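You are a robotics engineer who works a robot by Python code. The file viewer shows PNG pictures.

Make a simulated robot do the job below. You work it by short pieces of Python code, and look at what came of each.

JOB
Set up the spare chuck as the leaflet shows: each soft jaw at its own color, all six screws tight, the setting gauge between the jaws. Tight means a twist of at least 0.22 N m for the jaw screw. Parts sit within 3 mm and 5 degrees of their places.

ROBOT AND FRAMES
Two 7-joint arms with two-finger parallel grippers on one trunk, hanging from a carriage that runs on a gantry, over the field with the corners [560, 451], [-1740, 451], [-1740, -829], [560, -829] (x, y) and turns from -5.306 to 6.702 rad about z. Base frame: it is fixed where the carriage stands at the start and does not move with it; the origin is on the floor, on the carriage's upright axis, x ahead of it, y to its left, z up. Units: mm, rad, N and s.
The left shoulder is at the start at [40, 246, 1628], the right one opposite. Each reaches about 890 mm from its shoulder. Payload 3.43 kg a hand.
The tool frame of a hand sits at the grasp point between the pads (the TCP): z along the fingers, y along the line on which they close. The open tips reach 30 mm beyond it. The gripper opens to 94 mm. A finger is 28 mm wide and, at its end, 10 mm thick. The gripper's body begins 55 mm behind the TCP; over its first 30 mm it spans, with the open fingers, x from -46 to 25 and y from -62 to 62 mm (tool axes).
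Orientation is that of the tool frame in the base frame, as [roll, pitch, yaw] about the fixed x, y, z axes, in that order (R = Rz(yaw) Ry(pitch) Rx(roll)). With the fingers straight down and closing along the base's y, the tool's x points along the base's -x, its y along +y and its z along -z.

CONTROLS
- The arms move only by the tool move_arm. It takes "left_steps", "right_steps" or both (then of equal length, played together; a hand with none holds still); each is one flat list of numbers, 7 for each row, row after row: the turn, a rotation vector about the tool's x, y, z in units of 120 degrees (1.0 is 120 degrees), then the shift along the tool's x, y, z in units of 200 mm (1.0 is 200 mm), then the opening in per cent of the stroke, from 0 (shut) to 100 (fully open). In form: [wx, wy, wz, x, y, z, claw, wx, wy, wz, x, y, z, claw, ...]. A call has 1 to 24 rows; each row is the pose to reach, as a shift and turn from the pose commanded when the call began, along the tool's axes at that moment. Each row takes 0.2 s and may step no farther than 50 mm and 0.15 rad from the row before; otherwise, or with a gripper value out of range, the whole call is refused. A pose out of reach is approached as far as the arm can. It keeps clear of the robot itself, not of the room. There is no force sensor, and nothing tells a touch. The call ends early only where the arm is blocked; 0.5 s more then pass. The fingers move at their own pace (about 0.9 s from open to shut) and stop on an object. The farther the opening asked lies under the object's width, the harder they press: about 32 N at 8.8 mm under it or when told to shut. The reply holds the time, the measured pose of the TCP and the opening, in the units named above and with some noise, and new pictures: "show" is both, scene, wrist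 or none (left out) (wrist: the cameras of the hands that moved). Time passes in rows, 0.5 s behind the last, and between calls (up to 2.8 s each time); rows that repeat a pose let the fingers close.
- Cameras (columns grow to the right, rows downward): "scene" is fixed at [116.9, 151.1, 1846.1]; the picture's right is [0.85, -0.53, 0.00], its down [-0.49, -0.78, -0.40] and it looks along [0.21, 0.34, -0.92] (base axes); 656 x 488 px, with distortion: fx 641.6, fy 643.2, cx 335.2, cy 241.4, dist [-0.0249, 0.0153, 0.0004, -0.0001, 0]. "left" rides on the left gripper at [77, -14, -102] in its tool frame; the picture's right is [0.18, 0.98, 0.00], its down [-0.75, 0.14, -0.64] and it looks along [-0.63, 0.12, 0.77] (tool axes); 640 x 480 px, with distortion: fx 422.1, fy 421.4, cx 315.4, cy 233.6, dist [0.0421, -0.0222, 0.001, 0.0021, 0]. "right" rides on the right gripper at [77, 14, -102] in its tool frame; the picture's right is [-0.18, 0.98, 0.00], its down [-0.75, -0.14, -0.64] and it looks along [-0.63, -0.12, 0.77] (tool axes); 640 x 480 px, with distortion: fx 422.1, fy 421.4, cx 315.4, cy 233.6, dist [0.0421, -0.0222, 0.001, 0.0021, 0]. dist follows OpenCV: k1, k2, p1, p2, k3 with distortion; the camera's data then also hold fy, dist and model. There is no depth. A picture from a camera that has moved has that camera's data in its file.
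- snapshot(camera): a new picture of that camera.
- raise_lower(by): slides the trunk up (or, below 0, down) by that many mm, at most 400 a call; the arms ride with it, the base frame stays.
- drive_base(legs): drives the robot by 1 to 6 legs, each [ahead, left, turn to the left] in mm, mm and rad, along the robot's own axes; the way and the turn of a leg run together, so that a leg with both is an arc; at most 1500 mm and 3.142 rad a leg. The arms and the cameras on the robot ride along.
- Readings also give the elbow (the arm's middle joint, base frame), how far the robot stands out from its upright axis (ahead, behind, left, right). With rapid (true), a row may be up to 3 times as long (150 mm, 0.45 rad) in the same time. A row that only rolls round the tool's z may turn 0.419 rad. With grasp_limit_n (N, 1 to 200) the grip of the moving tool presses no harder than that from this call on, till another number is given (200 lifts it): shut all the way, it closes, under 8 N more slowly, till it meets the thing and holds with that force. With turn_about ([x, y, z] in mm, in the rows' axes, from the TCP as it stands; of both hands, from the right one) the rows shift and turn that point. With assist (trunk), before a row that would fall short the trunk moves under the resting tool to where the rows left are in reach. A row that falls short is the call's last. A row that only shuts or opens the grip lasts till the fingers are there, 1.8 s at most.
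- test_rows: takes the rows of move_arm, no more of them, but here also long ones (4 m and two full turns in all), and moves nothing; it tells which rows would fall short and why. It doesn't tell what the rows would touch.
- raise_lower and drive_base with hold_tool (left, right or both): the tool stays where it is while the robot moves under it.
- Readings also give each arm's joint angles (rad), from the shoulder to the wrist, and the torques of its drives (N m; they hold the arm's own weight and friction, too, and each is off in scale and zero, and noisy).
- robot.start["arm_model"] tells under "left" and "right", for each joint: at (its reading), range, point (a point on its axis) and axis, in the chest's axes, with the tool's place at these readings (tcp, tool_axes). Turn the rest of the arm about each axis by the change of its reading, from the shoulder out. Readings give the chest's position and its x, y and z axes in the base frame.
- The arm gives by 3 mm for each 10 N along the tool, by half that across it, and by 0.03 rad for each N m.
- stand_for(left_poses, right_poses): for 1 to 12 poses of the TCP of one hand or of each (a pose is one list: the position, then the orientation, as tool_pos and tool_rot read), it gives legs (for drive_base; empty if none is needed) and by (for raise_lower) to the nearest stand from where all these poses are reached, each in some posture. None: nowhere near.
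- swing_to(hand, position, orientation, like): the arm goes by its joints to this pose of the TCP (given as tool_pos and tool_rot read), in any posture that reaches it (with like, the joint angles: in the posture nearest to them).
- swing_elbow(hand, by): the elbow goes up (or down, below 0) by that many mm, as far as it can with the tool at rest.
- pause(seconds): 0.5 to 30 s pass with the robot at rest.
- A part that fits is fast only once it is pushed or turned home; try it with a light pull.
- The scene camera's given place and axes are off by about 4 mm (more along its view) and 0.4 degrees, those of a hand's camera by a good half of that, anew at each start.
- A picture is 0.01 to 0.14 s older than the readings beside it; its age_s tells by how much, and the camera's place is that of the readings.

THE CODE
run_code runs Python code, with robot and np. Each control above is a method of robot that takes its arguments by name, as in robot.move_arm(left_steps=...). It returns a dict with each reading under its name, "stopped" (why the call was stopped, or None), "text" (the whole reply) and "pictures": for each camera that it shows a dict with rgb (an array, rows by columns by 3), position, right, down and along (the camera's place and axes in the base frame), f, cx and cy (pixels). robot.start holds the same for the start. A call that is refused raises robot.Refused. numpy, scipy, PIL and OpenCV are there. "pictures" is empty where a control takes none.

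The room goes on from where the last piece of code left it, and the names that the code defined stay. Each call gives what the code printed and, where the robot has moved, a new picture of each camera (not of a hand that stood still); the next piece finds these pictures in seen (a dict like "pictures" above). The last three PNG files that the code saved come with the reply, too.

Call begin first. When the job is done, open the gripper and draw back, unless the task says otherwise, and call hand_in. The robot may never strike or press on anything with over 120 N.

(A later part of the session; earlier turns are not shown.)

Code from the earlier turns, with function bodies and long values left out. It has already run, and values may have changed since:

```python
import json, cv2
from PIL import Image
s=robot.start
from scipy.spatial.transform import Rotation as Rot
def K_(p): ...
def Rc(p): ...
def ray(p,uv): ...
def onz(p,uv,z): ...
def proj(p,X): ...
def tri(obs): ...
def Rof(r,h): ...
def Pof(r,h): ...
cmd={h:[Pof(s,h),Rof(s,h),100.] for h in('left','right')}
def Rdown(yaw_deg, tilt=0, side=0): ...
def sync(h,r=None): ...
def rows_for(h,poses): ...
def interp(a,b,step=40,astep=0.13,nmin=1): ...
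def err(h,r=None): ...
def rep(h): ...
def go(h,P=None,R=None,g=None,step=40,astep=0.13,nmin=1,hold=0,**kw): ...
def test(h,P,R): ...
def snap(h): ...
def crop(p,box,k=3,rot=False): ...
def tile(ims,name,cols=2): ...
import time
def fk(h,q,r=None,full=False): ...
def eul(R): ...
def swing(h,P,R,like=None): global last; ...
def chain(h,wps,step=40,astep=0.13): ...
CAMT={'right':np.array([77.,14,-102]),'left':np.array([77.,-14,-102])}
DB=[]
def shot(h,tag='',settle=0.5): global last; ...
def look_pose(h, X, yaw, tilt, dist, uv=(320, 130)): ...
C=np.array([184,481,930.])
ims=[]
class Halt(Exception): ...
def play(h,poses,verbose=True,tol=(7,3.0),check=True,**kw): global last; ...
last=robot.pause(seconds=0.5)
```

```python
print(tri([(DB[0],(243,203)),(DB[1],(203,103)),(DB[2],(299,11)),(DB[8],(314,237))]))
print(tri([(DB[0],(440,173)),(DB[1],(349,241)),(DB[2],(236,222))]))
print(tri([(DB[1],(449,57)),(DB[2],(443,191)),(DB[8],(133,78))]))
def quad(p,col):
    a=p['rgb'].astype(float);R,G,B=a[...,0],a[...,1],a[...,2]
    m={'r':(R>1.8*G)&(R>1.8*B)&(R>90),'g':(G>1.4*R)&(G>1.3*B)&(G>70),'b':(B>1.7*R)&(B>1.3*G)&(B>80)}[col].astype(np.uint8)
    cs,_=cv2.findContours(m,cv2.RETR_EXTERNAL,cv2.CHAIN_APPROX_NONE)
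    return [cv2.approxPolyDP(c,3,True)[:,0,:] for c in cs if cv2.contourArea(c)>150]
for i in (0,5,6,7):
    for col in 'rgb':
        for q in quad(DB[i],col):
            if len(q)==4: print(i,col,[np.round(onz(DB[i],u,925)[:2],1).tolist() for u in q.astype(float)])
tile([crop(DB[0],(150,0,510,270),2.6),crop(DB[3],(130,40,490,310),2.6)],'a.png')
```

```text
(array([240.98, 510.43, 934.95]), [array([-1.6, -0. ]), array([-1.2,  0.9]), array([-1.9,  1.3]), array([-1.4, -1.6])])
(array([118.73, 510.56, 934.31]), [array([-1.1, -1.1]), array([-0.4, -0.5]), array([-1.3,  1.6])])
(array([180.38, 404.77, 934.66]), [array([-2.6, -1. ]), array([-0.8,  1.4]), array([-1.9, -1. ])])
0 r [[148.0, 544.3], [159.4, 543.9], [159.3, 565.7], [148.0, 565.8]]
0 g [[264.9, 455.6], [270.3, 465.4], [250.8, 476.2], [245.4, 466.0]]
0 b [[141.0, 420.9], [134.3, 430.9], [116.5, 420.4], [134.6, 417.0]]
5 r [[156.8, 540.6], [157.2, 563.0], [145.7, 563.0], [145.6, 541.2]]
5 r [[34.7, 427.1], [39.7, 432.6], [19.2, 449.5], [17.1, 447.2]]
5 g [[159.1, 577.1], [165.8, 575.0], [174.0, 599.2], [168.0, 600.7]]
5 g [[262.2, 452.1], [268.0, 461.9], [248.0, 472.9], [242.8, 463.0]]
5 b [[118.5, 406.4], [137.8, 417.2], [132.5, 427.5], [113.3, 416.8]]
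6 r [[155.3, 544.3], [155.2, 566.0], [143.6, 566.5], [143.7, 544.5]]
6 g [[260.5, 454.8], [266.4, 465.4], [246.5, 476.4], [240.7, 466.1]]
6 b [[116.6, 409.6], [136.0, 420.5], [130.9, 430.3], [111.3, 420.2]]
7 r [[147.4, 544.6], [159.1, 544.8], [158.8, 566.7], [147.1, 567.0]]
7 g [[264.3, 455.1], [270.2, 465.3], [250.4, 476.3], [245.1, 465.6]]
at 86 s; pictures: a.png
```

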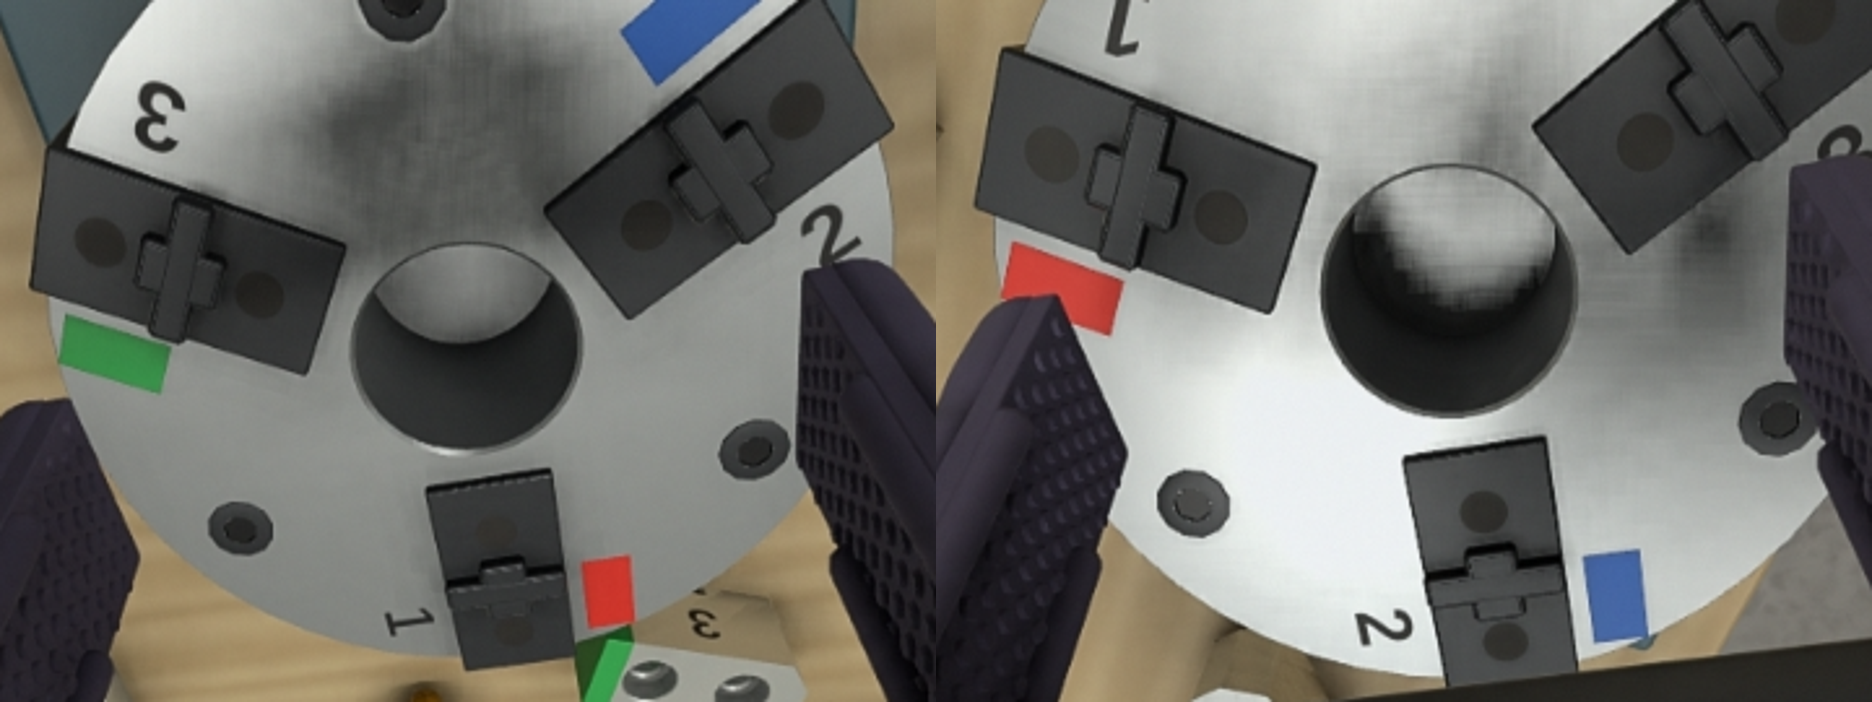

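```python
from scipy.optimize import least_squares
from scipy.ndimage import map_coordinates, gaussian_filter
HE={'right':np.zeros(6),'left':np.zeros(6)}   # camera-frame correction: rotvec(rad), shift(mm)
def cc(p,he=None,dp=None):
    he=HE[p['h']] if he is None else he
    R=Rc(p);o=np.array(p['position'],float)+R@he[3:];R=R@Rot.from_rotvec(he[:3]).as_matrix()
    if dp is not None:
        Rd=Rot.from_rotvec(dp[:3]).as_matrix();o=p['P']+Rd@(o-p['P'])+dp[3:];R=Rd@R
    q=dict(p);q['position']=o;q['right'],q['down'],q['along']=R.T;return q
def fproj(o,R,p,X):
    Y=(X-o)@R;x=Y[:,0]/Y[:,2];y=Y[:,1]/Y[:,2];k1,k2,p1,p2,k3=p['dist'];r2=x*x+y*y;f=1+k1*r2+k2*r2*r2
    return np.c_[p['f']*(x*f+2*p1*x*y+p2*(r2+2*x*x))+p['cx'],p['fy']*(y*f+p1*(r2+2*y*y)+2*p2*x*y)+p['cy']]
def pj(q,X): return fproj(q['position'],np.array([q['right'],q['down'],q['along']]).T,q,np.atleast_2d(np.array(X,float)))
MASK={}
m=np.ones((480,640),np.uint8)
cv2.fillPoly(m,[np.array([(0,340),(30,315),(100,205),(128,195),(145,155),(180,148),(208,212),(185,315),(505,278),(465,215),(452,175),(455,98),(492,94),(522,134),(548,135),(640,240),(640,480),(0,480)])],0);MASK['right']=m
m=np.ones((480,640),np.uint8)
cv2.fillPoly(m,[np.array([(0,235),(20,228),(100,132),(125,130),(150,94),(186,98),(188,175),(152,268),(450,307),(425,210),(455,146),(484,150),(508,195),(530,202),(598,300),(640,320),(640,480),(0,480)])],0);MASK['left']=m
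def smooth(p):
    if 'sm' not in p: p['sm']=gaussian_filter(p['rgb'].astype(np.float32),(0.6,0.6,0))
    return p['sm']
def edges(q,X,T,rng=5,thr=6,mask=True,sign=0,p0=None):
    # X model points, T tangents; returns idx, measured px, normals
    u=pj(q,X);t=pj(q,X+T*0.2)-u;t/=np.linalg.norm(t,axis=1)[:,None]+1e-12;n=np.c_[t[:,1],-t[:,0]]
    ss=np.arange(-rng,rng+.01,0.25);pts=u[:,None,:]+ss[None,:,None]*n[:,None,:]
    im=smooth(p0 if p0 is not None else q)
    v=np.stack([sum(map_coordinates(im[...,c],[pts[...,1]+k*t[:,1:2],pts[...,0]+k*t[:,0:1]],order=1,mode='nearest') for k in(-1,0,1))/3 for c in range(3)],-1)
    d=(v[:,4:]-v[:,:-4])
    g=np.linalg.norm(d,axis=2)/np.sqrt(3) if sign==0 else np.maximum(sign*d.mean(2),0)
    k=g.argmax(1);ok=(k>0)&(k<g.shape[1]-1)&(g.max(1)>thr)
    ok&=(u[:,0]>6)&(u[:,0]<633)&(u[:,1]>6)&(u[:,1]<473)
    if mask is not False:
        M=MASK[q['h']] if mask is True else mask
        ok&=M[np.clip(u[:,1],0,479).astype(int),np.clip(u[:,0],0,639).astype(int)]>0
    idx=np.where(ok)[0];sv=[]
    for i in idx:
        lo=max(0,k[i]-5);hi=min(g.shape[1],k[i]+6);w=np.maximum(g[i,lo:hi]-0.6*g[i,k[i]],0);sv.append((ss[2:-2][lo:hi]*w).sum()/w.sum())
    sv=np.array(sv)
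    return idx,u[idx]+sv[:,None]*n[idx] if len(idx) else np.zeros((0,2)),n[idx]
def circ(c,r,n=24,a0=0,a1=2*np.pi):
    a=np.linspace(a0,a1,n,endpoint=False)+(a1-a0)/n/2
    return np.array(c)+r*np.c_[np.cos(a),np.sin(a),0*a],np.c_[-np.sin(a),np.cos(a),0*a]
def seg(a,b,n=6,m=0.15):
    a=np.array(a,float);b=np.array(b,float);u=np.linspace(m,1-m,n)[:,None];return a+(b-a)*u,np.tile((b-a)/np.linalg.norm(b-a),(n,1))
def cat(L): return np.vstack([l[0] for l in L]),np.vstack([l[1] for l in L])
def Rz(a): return Rot.from_euler('z',a,degrees=True).as_matrix()
def chuck_model(m):
    cx,cy,cz,psi,Rb,rb,r1,r2,l1,l2,Ro,dzb=m;L=[]
    for k in range(3):
        R=Rz(psi+90+120*k);c=np.array([cx,cy,cz]);F=[]
        F.append(circ([Rb*np.cos(np.pi/3),Rb*np.sin(np.pi/3),dzb],rb,20))
        F+=[seg([r1,l1,0],[r2,l1,0]),seg([r2,l2,0],[r1,l2,0]),seg([r1,l2,0],[r1,l1,0],4,.25),seg([r2,l1,0],[r2,l2,0],4,.25)]
        X,T=cat(F);L.append((X@R.T+c,T@R.T))
    return cat(L)
def draw(p,X,q=None,k=3,box=(0,0,640,330),col=(255,0,255),im=None,pts2=None):
    q=q or cc(p);im=np.array(crop(p,box,k)) if im is None else np.array(im)
    for u in pj(q,X):
        if np.all(np.abs(u)<5000): cv2.circle(im,(int(round((u[0]+.5-box[0])*k-.5)),int(round((u[1]+.5-box[1])*k-.5))),1,col,-1)
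    return Image.fromarray(im)
m0=np.array([180,475.2,934.6,0,70.5,7,61.5,82.5,20,31,87,0])
tile([draw(DB[i],chuck_model(m0)[0],k=1.5) for i in (0,3,6,8)],'a.png')
```

```text
at 86 s; pictures: a.png
```

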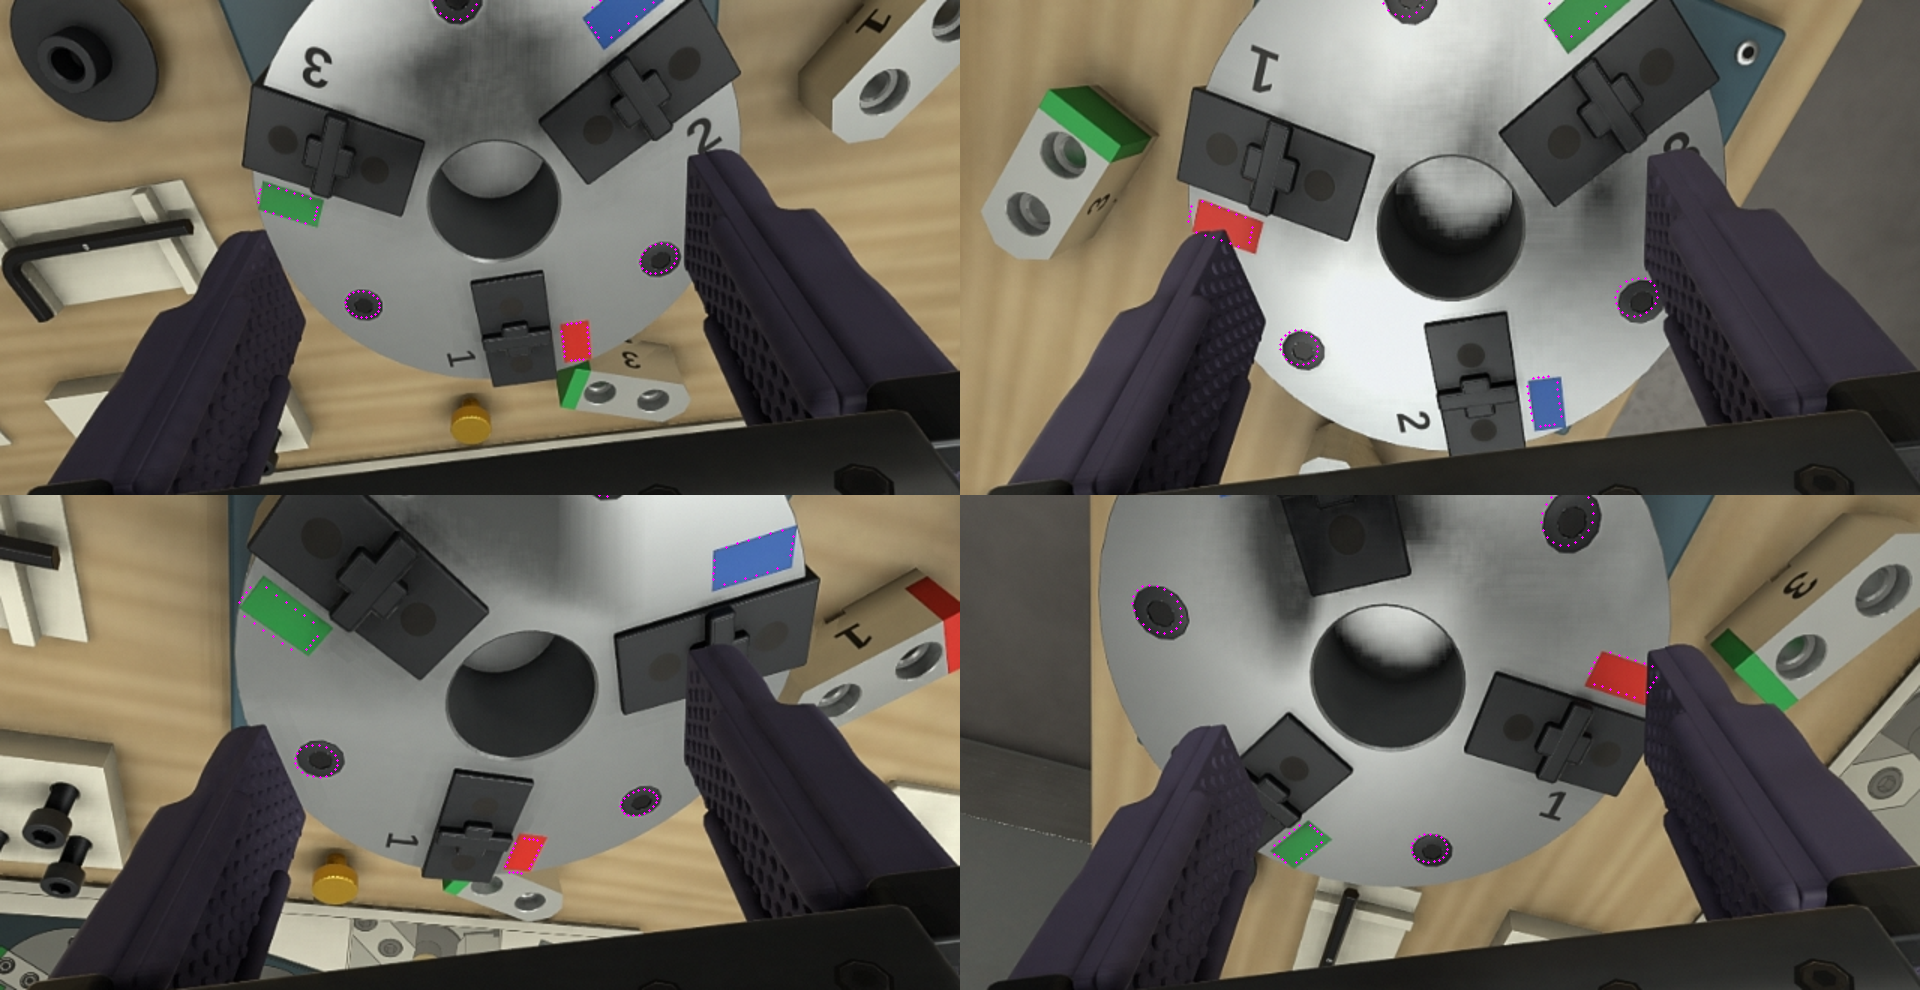

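```python
def calib(views,m,he,free_dp,rngs=(7,4,2.5,2),sp=1.0,sr=0.005,fixm=False):
    n=len(views);dp=np.zeros((n,6));nm=len(m);m_in=m.copy()
    for rng in rngs:
        X,T=chuck_model(m);obs=[edges(cc(p,he,dp[i]),X,T,rng+1,10,p0=p) for i,p in enumerate(views)]
        def res(x):
            mm=x[:nm];h=x[nm:nm+6];d=x[nm+6:].reshape(-1,6) if free_dp else dp;X,_=chuck_model(mm);out=[]
            for i,p in enumerate(views):
                idx,u,nn=obs[i];out.append(((pj(cc(p,h,d[i]),X[idx])-u)*nn).sum(1))
            out=np.concatenate(out);res.e=out
            out=np.sign(out)*np.sqrt(2*0.25*(np.sqrt(1+out**2/0.25)-1))/0.6
            pr=[h[:3]/0.01,h[3:]/3,[(mm[10]-87),mm[11]/0.5]]
            if fixm: pr.append((mm-m_in)*100)
            if free_dp: pr+=[d[:,:3].ravel()/sr,d[:,3:].ravel()/sp]
            return np.concatenate([out]+pr)
        x0=np.r_[m,he,dp.ravel() if free_dp else []]
        so=least_squares(res,x0,x_scale='jac',max_nfev=15);x=so.x;m=x[:nm];he=x[nm:nm+6]
        if free_dp: dp=x[nm+6:].reshape(-1,6)
        res(x);print(rng,len(res.e),'med',np.median(abs(res.e)).round(3),'rms',res.e.std().round(3))
    return m,he,dp
t0=time.time()
m1,he1,_=calib(DB[:12],m0,np.zeros(6),False);print(m1,np.degrees(he1[:3]),he1[3:])
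m2,he2,dp=calib(DB[:12],m1,he1,True,(3,2));print(m2,np.degrees(he2[:3]),he2[3:]);print(np.c_[np.degrees(dp[:,:3]),dp[:,3:]]);print(time.time()-t0)
```

```text
7 1009 med 0.653 rms 1.628
4 991 med 0.643 rms 1.445
2.5 938 med 0.542 rms 1.015
2 930 med 0.478 rms 0.816
[180.66 475.77 935.84  -1.42  69.81   7.85  59.9   82.11  18.93  31.03  87.     0.36] [-0.1  -0.62  1.14] [0.17 0.25 0.68]
3 963 med 0.104 rms 0.581
2 976 med 0.093 rms 0.333
[180.59 475.42 935.2    0.07  70.23   7.91  60.17  82.31  19.    31.11  87.     0.12] [-0.05  0.01 -0.15] [-1.11  0.09 -0.12]
[[-0.11  0.01 -0.02 -0.05  0.59 -0.52]
 [ 0.1  -0.03  0.03 -0.11 -0.53 -0.38]
 [ 0.    0.06  0.04 -0.2  -0.53 -0.06]
 [-0.15 -0.15 -0.24  0.36  0.65  1.49]
 [-0.01  0.07 -0.04  0.06 -0.5   0.12]
 [ 0.13 -0.03  0.03 -0.34  0.69 -0.07]
 [ 0.02 -0.06  0.01  0.42  0.19  1.22]
 [-0.1   0.    0.03  0.06 -0.49  0.05]
 [ 0.09  0.02 -0.01 -0.15 -0.17 -0.64]
 [ 0.03 -0.01  0.03 -0.39  0.23 -0.51]
 [-0.09 -0.1  -0.02  1.02 -0.4  -0.78]
 [ 0.08  0.07  0.1  -0.68  0.28  0.08]]
14.647963047027588
at 86 s; pictures: none, as the robot has not moved
```

```python
HE['right']=he2;CH=m2.copy()
def survey(h,items,name='a.png',cols=3,k=1):
    ims=[]
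    for X,yaw,tilt,dist,*uv in items:
        P,R=look_pose(h,X,yaw,tilt,dist,uv[0] if uv else (320,140))
        go(h,P,R)
        p=shot(h);print('  ->',p['i']);ims.append(crop(p,(0,0,640,330),k))
    if name: tile(ims,name,cols)
go('right',[300,450,1040],Rdown(90))
survey('right',[([345,412,870],90,0,210),([345,412,870],70,35,220),([345,412,870],30,0,200),([478,415,870],50,0,200),([478,415,870],90,20,200),([385,505,870],90,0,220),([385,505,870],60,20,220),([395,630,880],90,0,220),([395,630,880],65,15,220)])
```

```text
right t 87.5 pos [ 299.7  448.8 1039.1] err [-0.3 -1.2 -0.9] [0.11 0.49 0.1 ] w 93.9 q [-0.47 -0.18  0.36  2.2   0.11 -1.7  -0.51]
Traceback (most recent call last):
  File "code25", line 11, in <module>
    survey('right',[([345,412,870],90,0,210),([345,412,870],70,35,220),([345,412,870],30,0,200),([478,415,870],50,0,200),([478,415,870],90,20,200),([385,505,870],90,0,220),([385,505,870],60,20,220),([395,630,880],90,0,220),([395,630,880],65,15,220)])
    ~~~~~~^^^^^^^^^^^^^^^^^^^^^^^^^^^^^^^^^^^^^^^^^^^^^^^^^^^^^^^^^^^^^^^^^^^^^^^^^^^^^^^^^^^^^^^^^^^^^^^^^^^^^^^^^^^^^^^^^^^^^^^^^^^^^^^^^^^^^^^^^^^^^^^^^^^^^^^^^^^^^^^^^^^^^^^^^^^^^^^^^^^^^^^^^^^^^^^^^^^^^^^^^^^^^^^^^^^^^^^^^^^^^^^^^^^^^^^^^^^^^^^^
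  File "code25", line 7, in survey
    go(h,P,R)
    ~~^^^^^^^
  File "code4", line 41, in go
    return play(h,ps,**kw)
  File "code21", line 9, in play
    if 'every row is in reach' not in t: raise Halt('reach: '+t)
                                         ^^^^^^^^^^^^^^^^^^^^^^^
Halt: reach: right hand would fall short: row 3 (row 3: the arm would meet the robot's body; short by 25.0 mm and 0.0 rad; another posture of the arm reaches the last pose; with assist the robot looks for a place from which the rows are in reach)
at 87 s; pictures: scene, right
```

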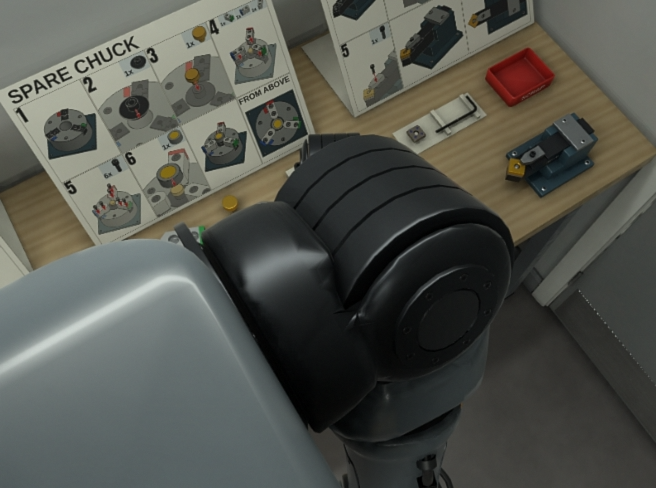

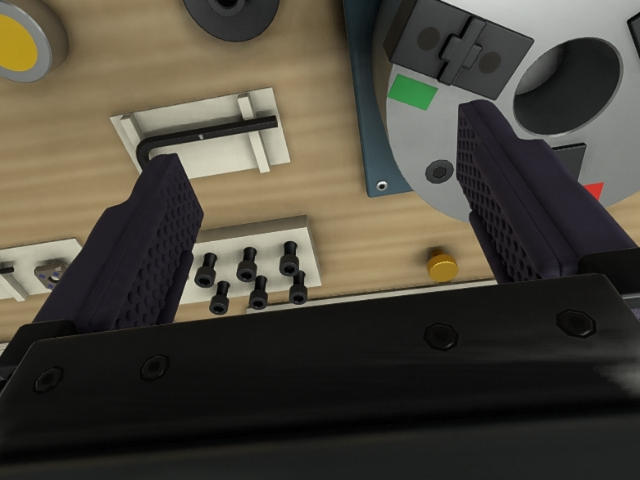

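```python
def drive_to(x,y,hd,**kw):
    global last
    c=np.array(last['chest position'][:2]);ax=np.array(last['chest axes'][0]);h0=np.arctan2(ax[1],ax[0]);d=np.array([x,y])-c
    a=d@[np.cos(h0),np.sin(h0)];l=d@[-np.sin(h0),np.cos(h0)];legs=[]
    if np.hypot(a,l)>3: legs.append([float(a),float(l),0.])
    if abs(np.radians(hd)-h0)>0.02: legs.append([0.,0.,float(np.radians(hd)-h0)])
    last=robot.drive_base(legs=legs,**kw);st=last['stopped']
    last=robot.pause(seconds=1);sync('left');sync('right');print(st,last['chest position'],last['chest axes'][0]);rep('left');rep('right')
drive_to(-15,255,65)
go('right',[300,480,1040],Rdown(70));print(last['right_elbow'])
```

```text
None [-13.4, 255.9, 1526.5] [0.4164, 0.9092, 0.0]
left t 90.8 pos [ -13.2  563.8 1099.6] err [0. 0. 0.] [0. 0. 0.] w 94.0 q [-0.42 -0.13 -0.16  2.28 -0.71 -1.86  0.77]
right t 90.8 pos [ 399.2  337.  1040. ] err [0. 0. 0.] [0. 0. 0.] w 93.9 q [-0.47 -0.17  0.35  2.2   0.11 -1.7  -0.5 ]
right t 92.3 pos [ 301.   480.3 1037.4] err [ 1.   0.3 -2.6] [-0.21 -0.08 -0.29] w 93.9 q [-0.26  0.07 -0.2   2.03  0.08 -1.76  0.06]
[220.6, 129.6, 1193.3]
at 92 s; pictures: scene, right, left
```

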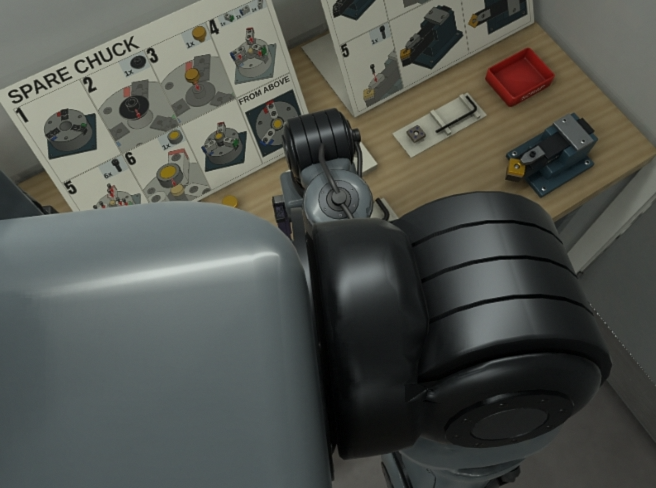

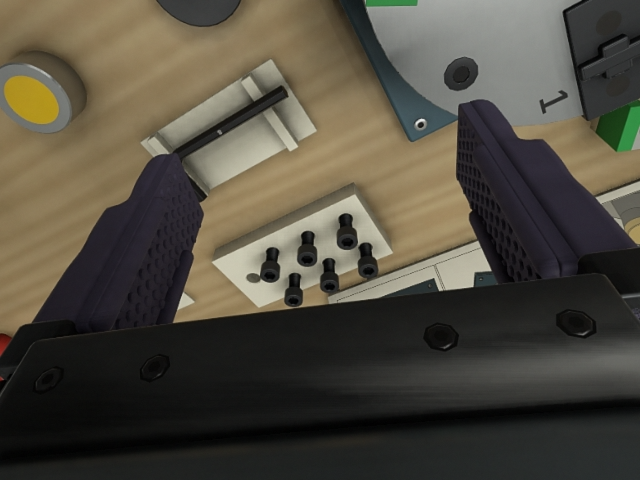

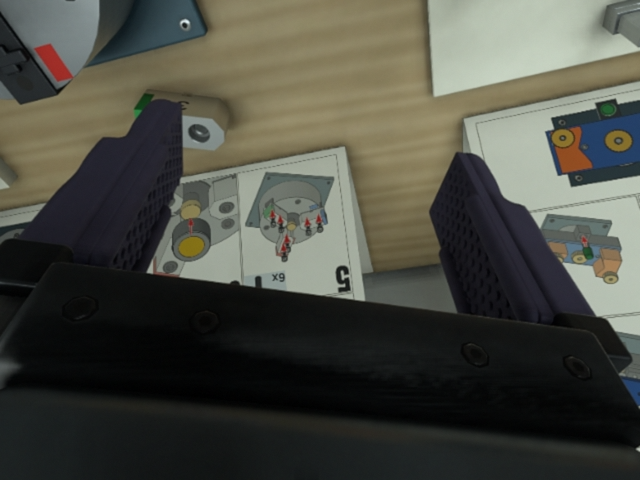

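```python
survey('right',[([345,412,870],90,0,210),([345,412,870],70,30,220),([345,412,870],20,0,200),([478,415,870],20,0,200),([478,415,870],80,15,200),([385,505,870],90,0,220),([385,505,870],50,20,220),([395,630,880],90,0,220),([395,630,880],55,15,220)])
```

```text
right t 94.0 pos [347.3 393.5 954.4] err [ 3.57 -0.2  -0.11] [0.11 0.09 0.1 ] w 93.9 q [-0.45 -0.05  0.13  1.93 -0.12 -1.48 -0.45]
  -> 12
right t 96.7 pos [320.7 351.9 939.3] err [ 0.32  1.68 -0.16] [-0.13  0.08  0.07] w 93.9 q [-0.81 -0.05  0.14  1.99 -0.21 -0.65 -0.02]
  -> 13
right t 99.3 pos [332.4 410.2 946.6] err [0.52 2.39 0.97] [ 0.03  0.01 -0.37] w 93.9 q [-0.39 -0.04 -0.08  1.87  0.61 -1.46  0.26]
  -> 14
right t 101.0 pos [462.3 410.5 947.3] err [-2.58 -0.31  1.67] [-0.03  0.17 -0.03] w 93.9 q [-0.16 -0.08  0.32  1.69  0.43 -1.51  0.04]
  -> 15
right t 104.5 pos [471.2 384.6 939.7] err [-0.55  1.87  0.21] [ 0.09  0.13 -0.06] w 93.9 q [-0.23 -0.11  0.7   1.72 -0.85 -1.19 -0.12]
  -> 16
right t 106.2 pos [382.1 482.9 962.9] err [-0.9   0.74 -0.49] [ 0.23  0.03 -0.24] w 93.9 q [-0.14 -0.02  0.19  1.71 -0.62 -1.56  0.  ]
  -> 17
right t 108.3 pos [349.2 466.3 950.5] err [0.06 0.92 0.56] [ 0.12  0.15 -0.16] w 93.9 q [-0.38  0.3  -0.29  1.87  0.14 -1.13  0.54]
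  -> 18
right t 110.4 pos [391.8 607.8 974.8] err [-1.2   0.64  1.41] [ 0.11 -0.03  0.1 ] w 93.9 q [ 0.2   0.01  0.02  1.36 -0.5  -1.55  0.04]
  -> 19
right t 112.4 pos [367.7 594.2 964. ] err [ 0.86  0.92 -0.29] [0.11 0.03 0.  ] w 93.9 q [-0.01  0.13 -0.24  1.58 -0.06 -1.3   0.5 ]
  -> 20
at 113 s; pictures: scene, right, a.png
```

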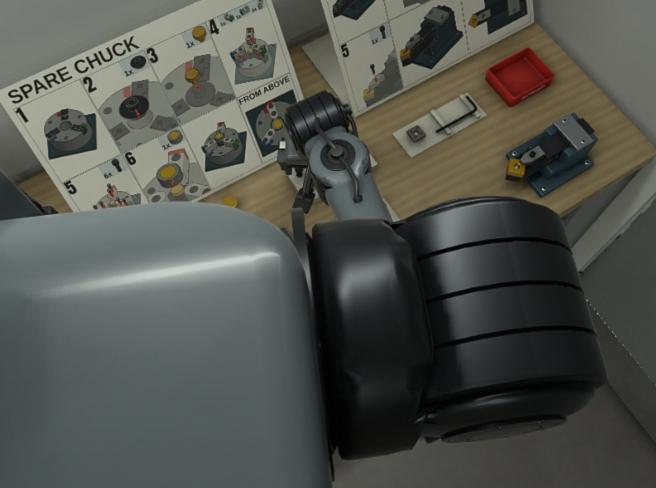

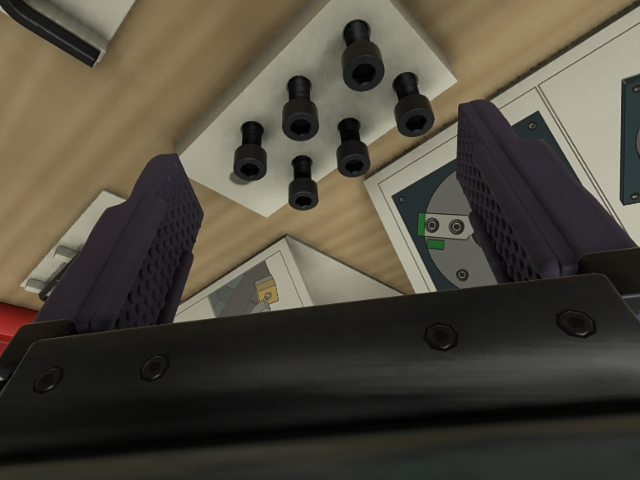

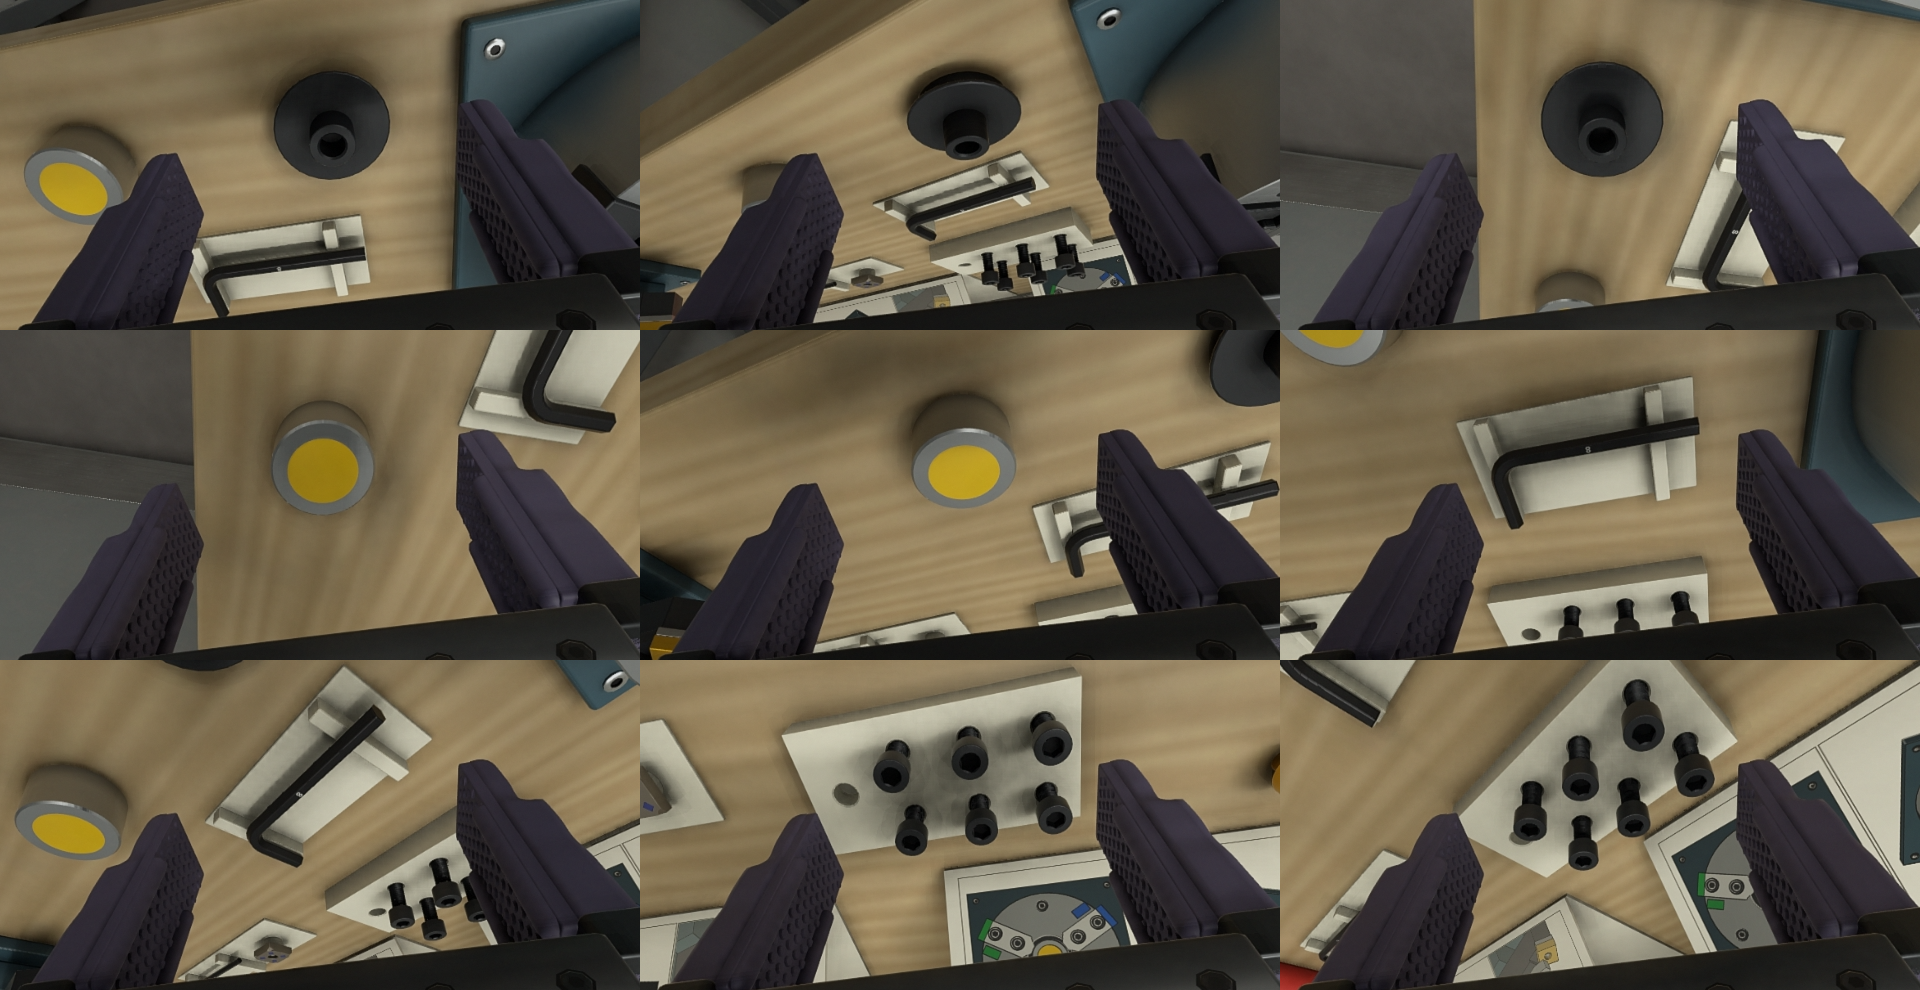

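```python
go('left',[-220,600,1120],Rdown(90,0))
go('right',cmd['right'][0]+[0,0,40])
survey('right',[([222,660,870],70,0,230),([222,660,870],120,10,230),([128,640,885],110,0,230),([128,640,885],70,-10,230)],None)
go('right',[80,520,1020],Rdown(120))
survey('right',[([10,465,885],150,0,230),([10,465,885],100,10,230),([-35,400,885],140,0,220),([-35,400,885],180,0,220)],None)
tile([crop(p,(0,0,640,330),1) for p in DB[21:]],'a.png',3)
```

```text
Traceback (most recent call last):
  File "code28", line 2, in <module>
    go('left',[-220,600,1120],Rdown(90,0))
    ~~^^^^^^^^^^^^^^^^^^^^^^^^^^^^^^^^^^^^
  File "code4", line 41, in go
    return play(h,ps,**kw)
  File "code21", line 9, in play
    if 'every row is in reach' not in t: raise Halt('reach: '+t)
                                         ^^^^^^^^^^^^^^^^^^^^^^^
Halt: reach: left hand would fall short: row 4, 5, 6 (row 4: the arm would meet the robot's body; short by 11.0 mm and 0.017 rad; another posture of the arm reaches the last pose; with assist the robot looks for a place from which the rows are in reach)
at 113 s; pictures: scene
```

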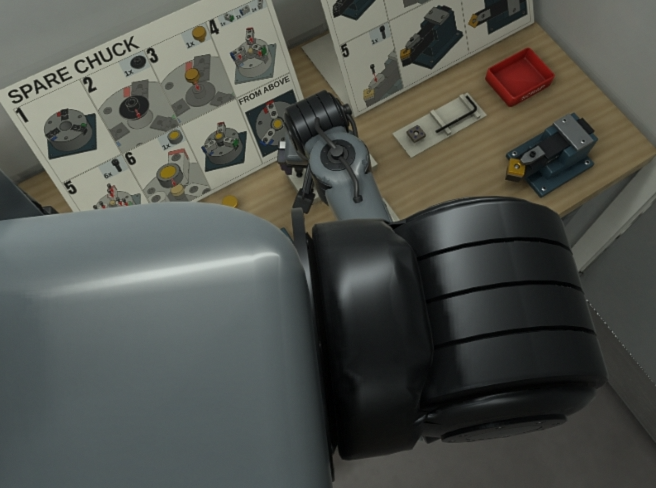

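```python
print(last['left_elbow'],last['left_joint angles'])
for P,y,t in [([-130,640,1100],60,0),([-130,640,1100],30,0),([-110,600,1060],20,15),([-150,620,1080],0,10),([-90,560,1040],0,25)]:
    print(P,y,t,end=' ');test('left',P,Rdown(y,t))
```

```text
[-225.0, 277.8, 1208.2] [-0.417, -0.126, -0.164, 2.274, -0.71, -1.857, 0.77]
[-130, 640, 1100] 60 0 left hand would fall short: row 1 (row 1: the arm would meet the robot's body; short by 87.0 mm and 0.07 rad; another posture of the arm reaches the last pose; with assist the robot looks for a place from which the rows are in reach)
[-130, 640, 1100] 30 0 left hand would fall short: row 1 (row 1: the arm would meet the robot's body; short by 109.0 mm and 0.471 rad; another posture of the arm reaches the last pose; with assist the robot looks for a place from which the rows are in reach)
[-110, 600, 1060] 20 15 every row is in reach
[-150, 620, 1080] 0 10 every row is in reach
[-90, 560, 1040] 0 25 left hand would fall short: row 1 (row 1: the arm would meet the robot's body; short by 28.0 mm and 0.332 rad; another posture of the arm reaches the last pose; with assist the robot looks for a place from which the rows are in reach)
at 113 s; pictures: scene
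```

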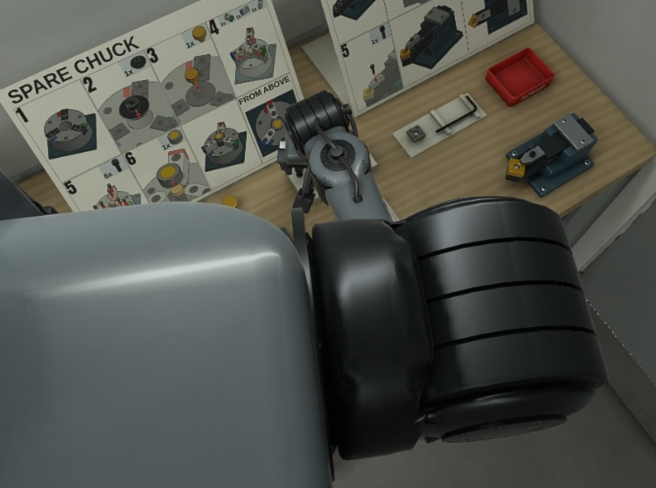

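```python
go('left',[-150,620,1080],Rdown(0,10));print(last['left_elbow'])
```

```text
left t 116.5 pos [-150.7  619.3 1080.6] err [-0.7 -0.7  0.6] [ 0.09 -0.14  0.04] w 94.0 q [-0.45 -0.17  0.16  2.29  0.41 -1.81 -1.76]
[-222.3, 270.1, 1211.8]
at 116 s; pictures: scene, left
```

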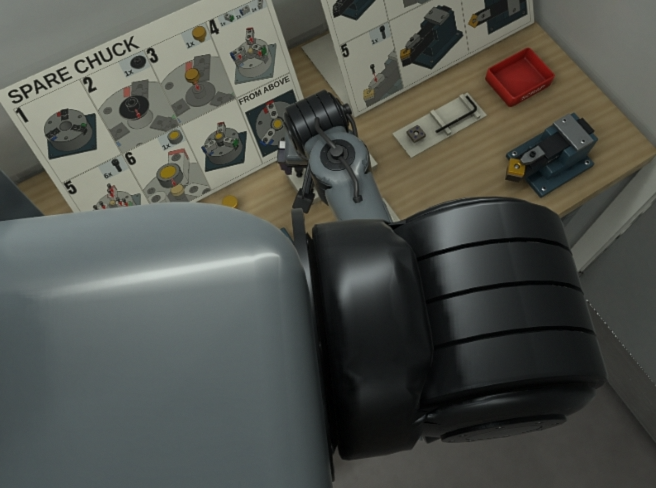

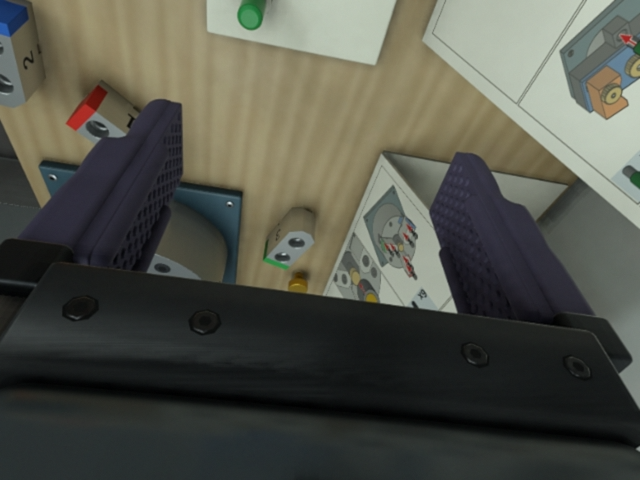

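```python
go('right',cmd['right'][0]+[0,0,40])
survey('right',[([222,660,870],70,0,230),([222,660,870],120,10,230),([128,640,885],110,0,230),([128,640,885],70,-10,230)],None)
go('right',[80,520,1020],Rdown(120))
survey('right',[([10,465,885],150,0,230),([10,465,885],100,10,230),([-35,400,885],140,0,220),([-35,400,885],180,0,220)],None)
tile([crop(p,(0,0,640,330),1) for p in DB[21:]],'a.png',3)
```

```text
right t 117.1 pos [ 365.2  593.6 1005.9] err [-1.64  0.32  1.61] [0.23 0.01 0.13] w 93.9 q [-0.02  0.12 -0.21  1.7  -0.08 -1.41  0.49]
right t 118.6 pos [212.1 634.3 970.9] err [ 2.03 -0.91 -1.37] [ 0.1  -0.07 -0.24] w 93.9 q [ 0.14 -0.07 -0.45  1.4  -0.1  -1.56  0.47]
  -> 21
right t 121.0 pos [241.4 622.9 967.2] err [-0.6   2.99  1.24] [ 0.37 -0.02  0.15] w 93.9 q [ 0.06 -0.02 -0.23  1.49 -0.61 -1.38 -0.12]
  -> 22
right t 122.7 pos [134.3 615.  988.2] err [-0.5   1.66  0.93] [ 0.1  -0.12  0.04] w 93.9 q [ 0.11 -0.08 -0.56  1.47 -0.38 -1.61  0.16]
  -> 23
Traceback (most recent call last):
  File "code31", line 3, in <module>
    survey('right',[([222,660,870],70,0,230),([222,660,870],120,10,230),([128,640,885],110,0,230),([128,640,885],70,-10,230)],None)
    ~~~~~~^^^^^^^^^^^^^^^^^^^^^^^^^^^^^^^^^^^^^^^^^^^^^^^^^^^^^^^^^^^^^^^^^^^^^^^^^^^^^^^^^^^^^^^^^^^^^^^^^^^^^^^^^^^^^^^^^^^^^^^^^
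  File "code25", line 7, in survey
    go(h,P,R)
    ~~^^^^^^^
  File "code4", line 41, in go
    return play(h,ps,**kw)
  File "code21", line 9, in play
    if 'every row is in reach' not in t: raise Halt('reach: '+t)
                                         ^^^^^^^^^^^^^^^^^^^^^^^
Halt: reach: right hand would fall short: row 5, 6 (row 5: the arm would meet the robot's body; short by 5.0 mm and 0.157 rad; another posture of the arm reaches the last pose; with assist the robot looks for a place from which the rows are in reach)
at 123 s; pictures: scene, right
```

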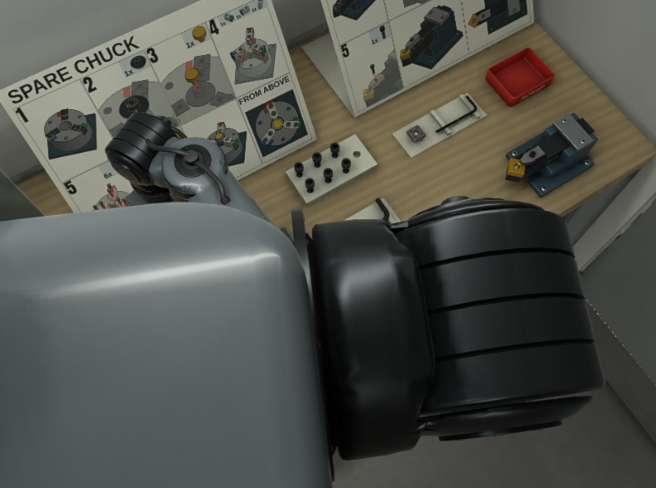

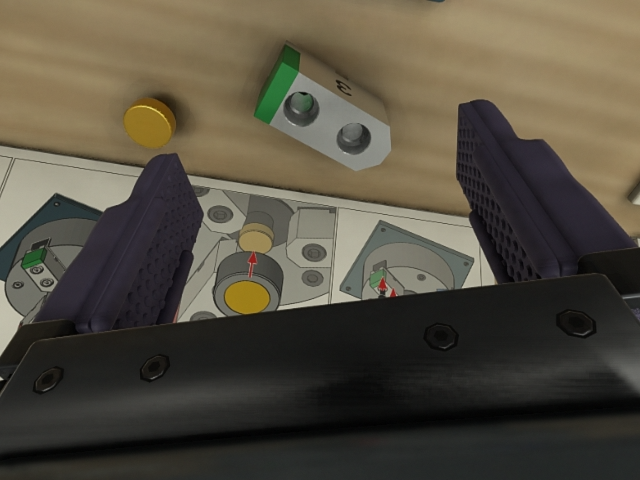

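```python
def elbow(h,by):
    global last
    e0=np.array(last[h+'_elbow']);last=robot.swing_elbow(hand=h,by=by);rep(h);print(e0,'->',last[h+'_elbow'],last['stopped'])
elbow('right',40)
```

```text
right t 124.6 pos [135.9 615.6 988.2] err [1.1  2.26 0.93] [ 0.21 -0.08  0.1 ] w 93.9 q [ 0.26 -0.12 -0.46  1.28 -1.31 -1.56  1.01]
[ 211.9  265.5 1195.4] -> [225.6, 316.1, 1213.0] None
at 125 s; pictures: scene
```

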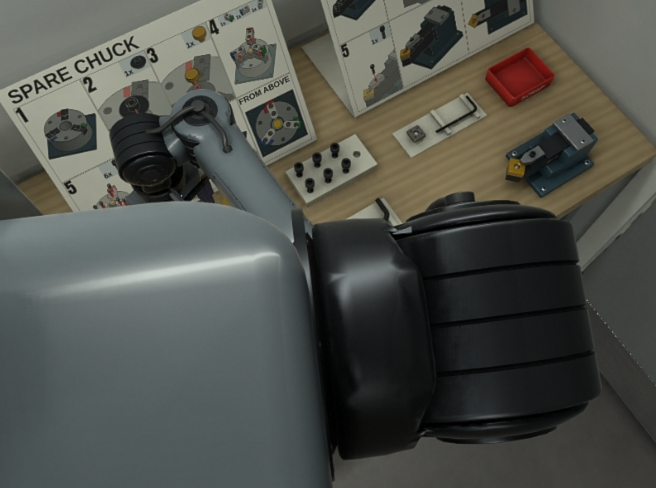

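```python
elbow('right',-40)
def T3(obs): return tri([(cc(DB[i]),uv) for i,uv in obs])
print('boss top',T3([(12,(332.5,144)),(13,(327,146)),(14,(322,139))]))
print('disc',T3([(12,(332,125)),(13,(324,114)),(14,(322,119))]))
print('gauge',T3([(15,(323,140)),(16,(324,142)),(12,(73,189))]))
tile([crop(DB[12],(250,50,410,190),4),crop(DB[13],(245,45,405,185),4),crop(DB[14],(240,50,400,190),4),crop(DB[21],(240,70,400,210),4),crop(DB[22],(240,70,400,210),4),crop(DB[16],(240,50,400,190),4)],'a.png',3)
```

```text
right t 126.0 pos [134.6 616.2 987.3] err [-0.2   2.86  0.03] [-0.16  0.1   0.1 ] w 93.9 q [ 0.12 -0.09 -0.52  1.45 -0.54 -1.61  0.29]
[ 225.6  316.1 1213. ] -> [206.9, 274.3, 1197.2] None
boss top (array([343.23, 412.34, 875.88]), [array([-1. , -0.3]), array([0.1, 0.9]), array([ 0.2, -1.3])])
disc (array([342.74, 412.23, 856.73]), [array([-0.7,  0.3]), array([0.2, 0.3]), array([-0.2, -0.9])])
gauge (array([476.72, 414.27, 874.87]), [array([-1.5, -0.5]), array([-1.5,  2.6]), array([ 2.2, -0.7])])
at 126 s; pictures: scene, a.png
```

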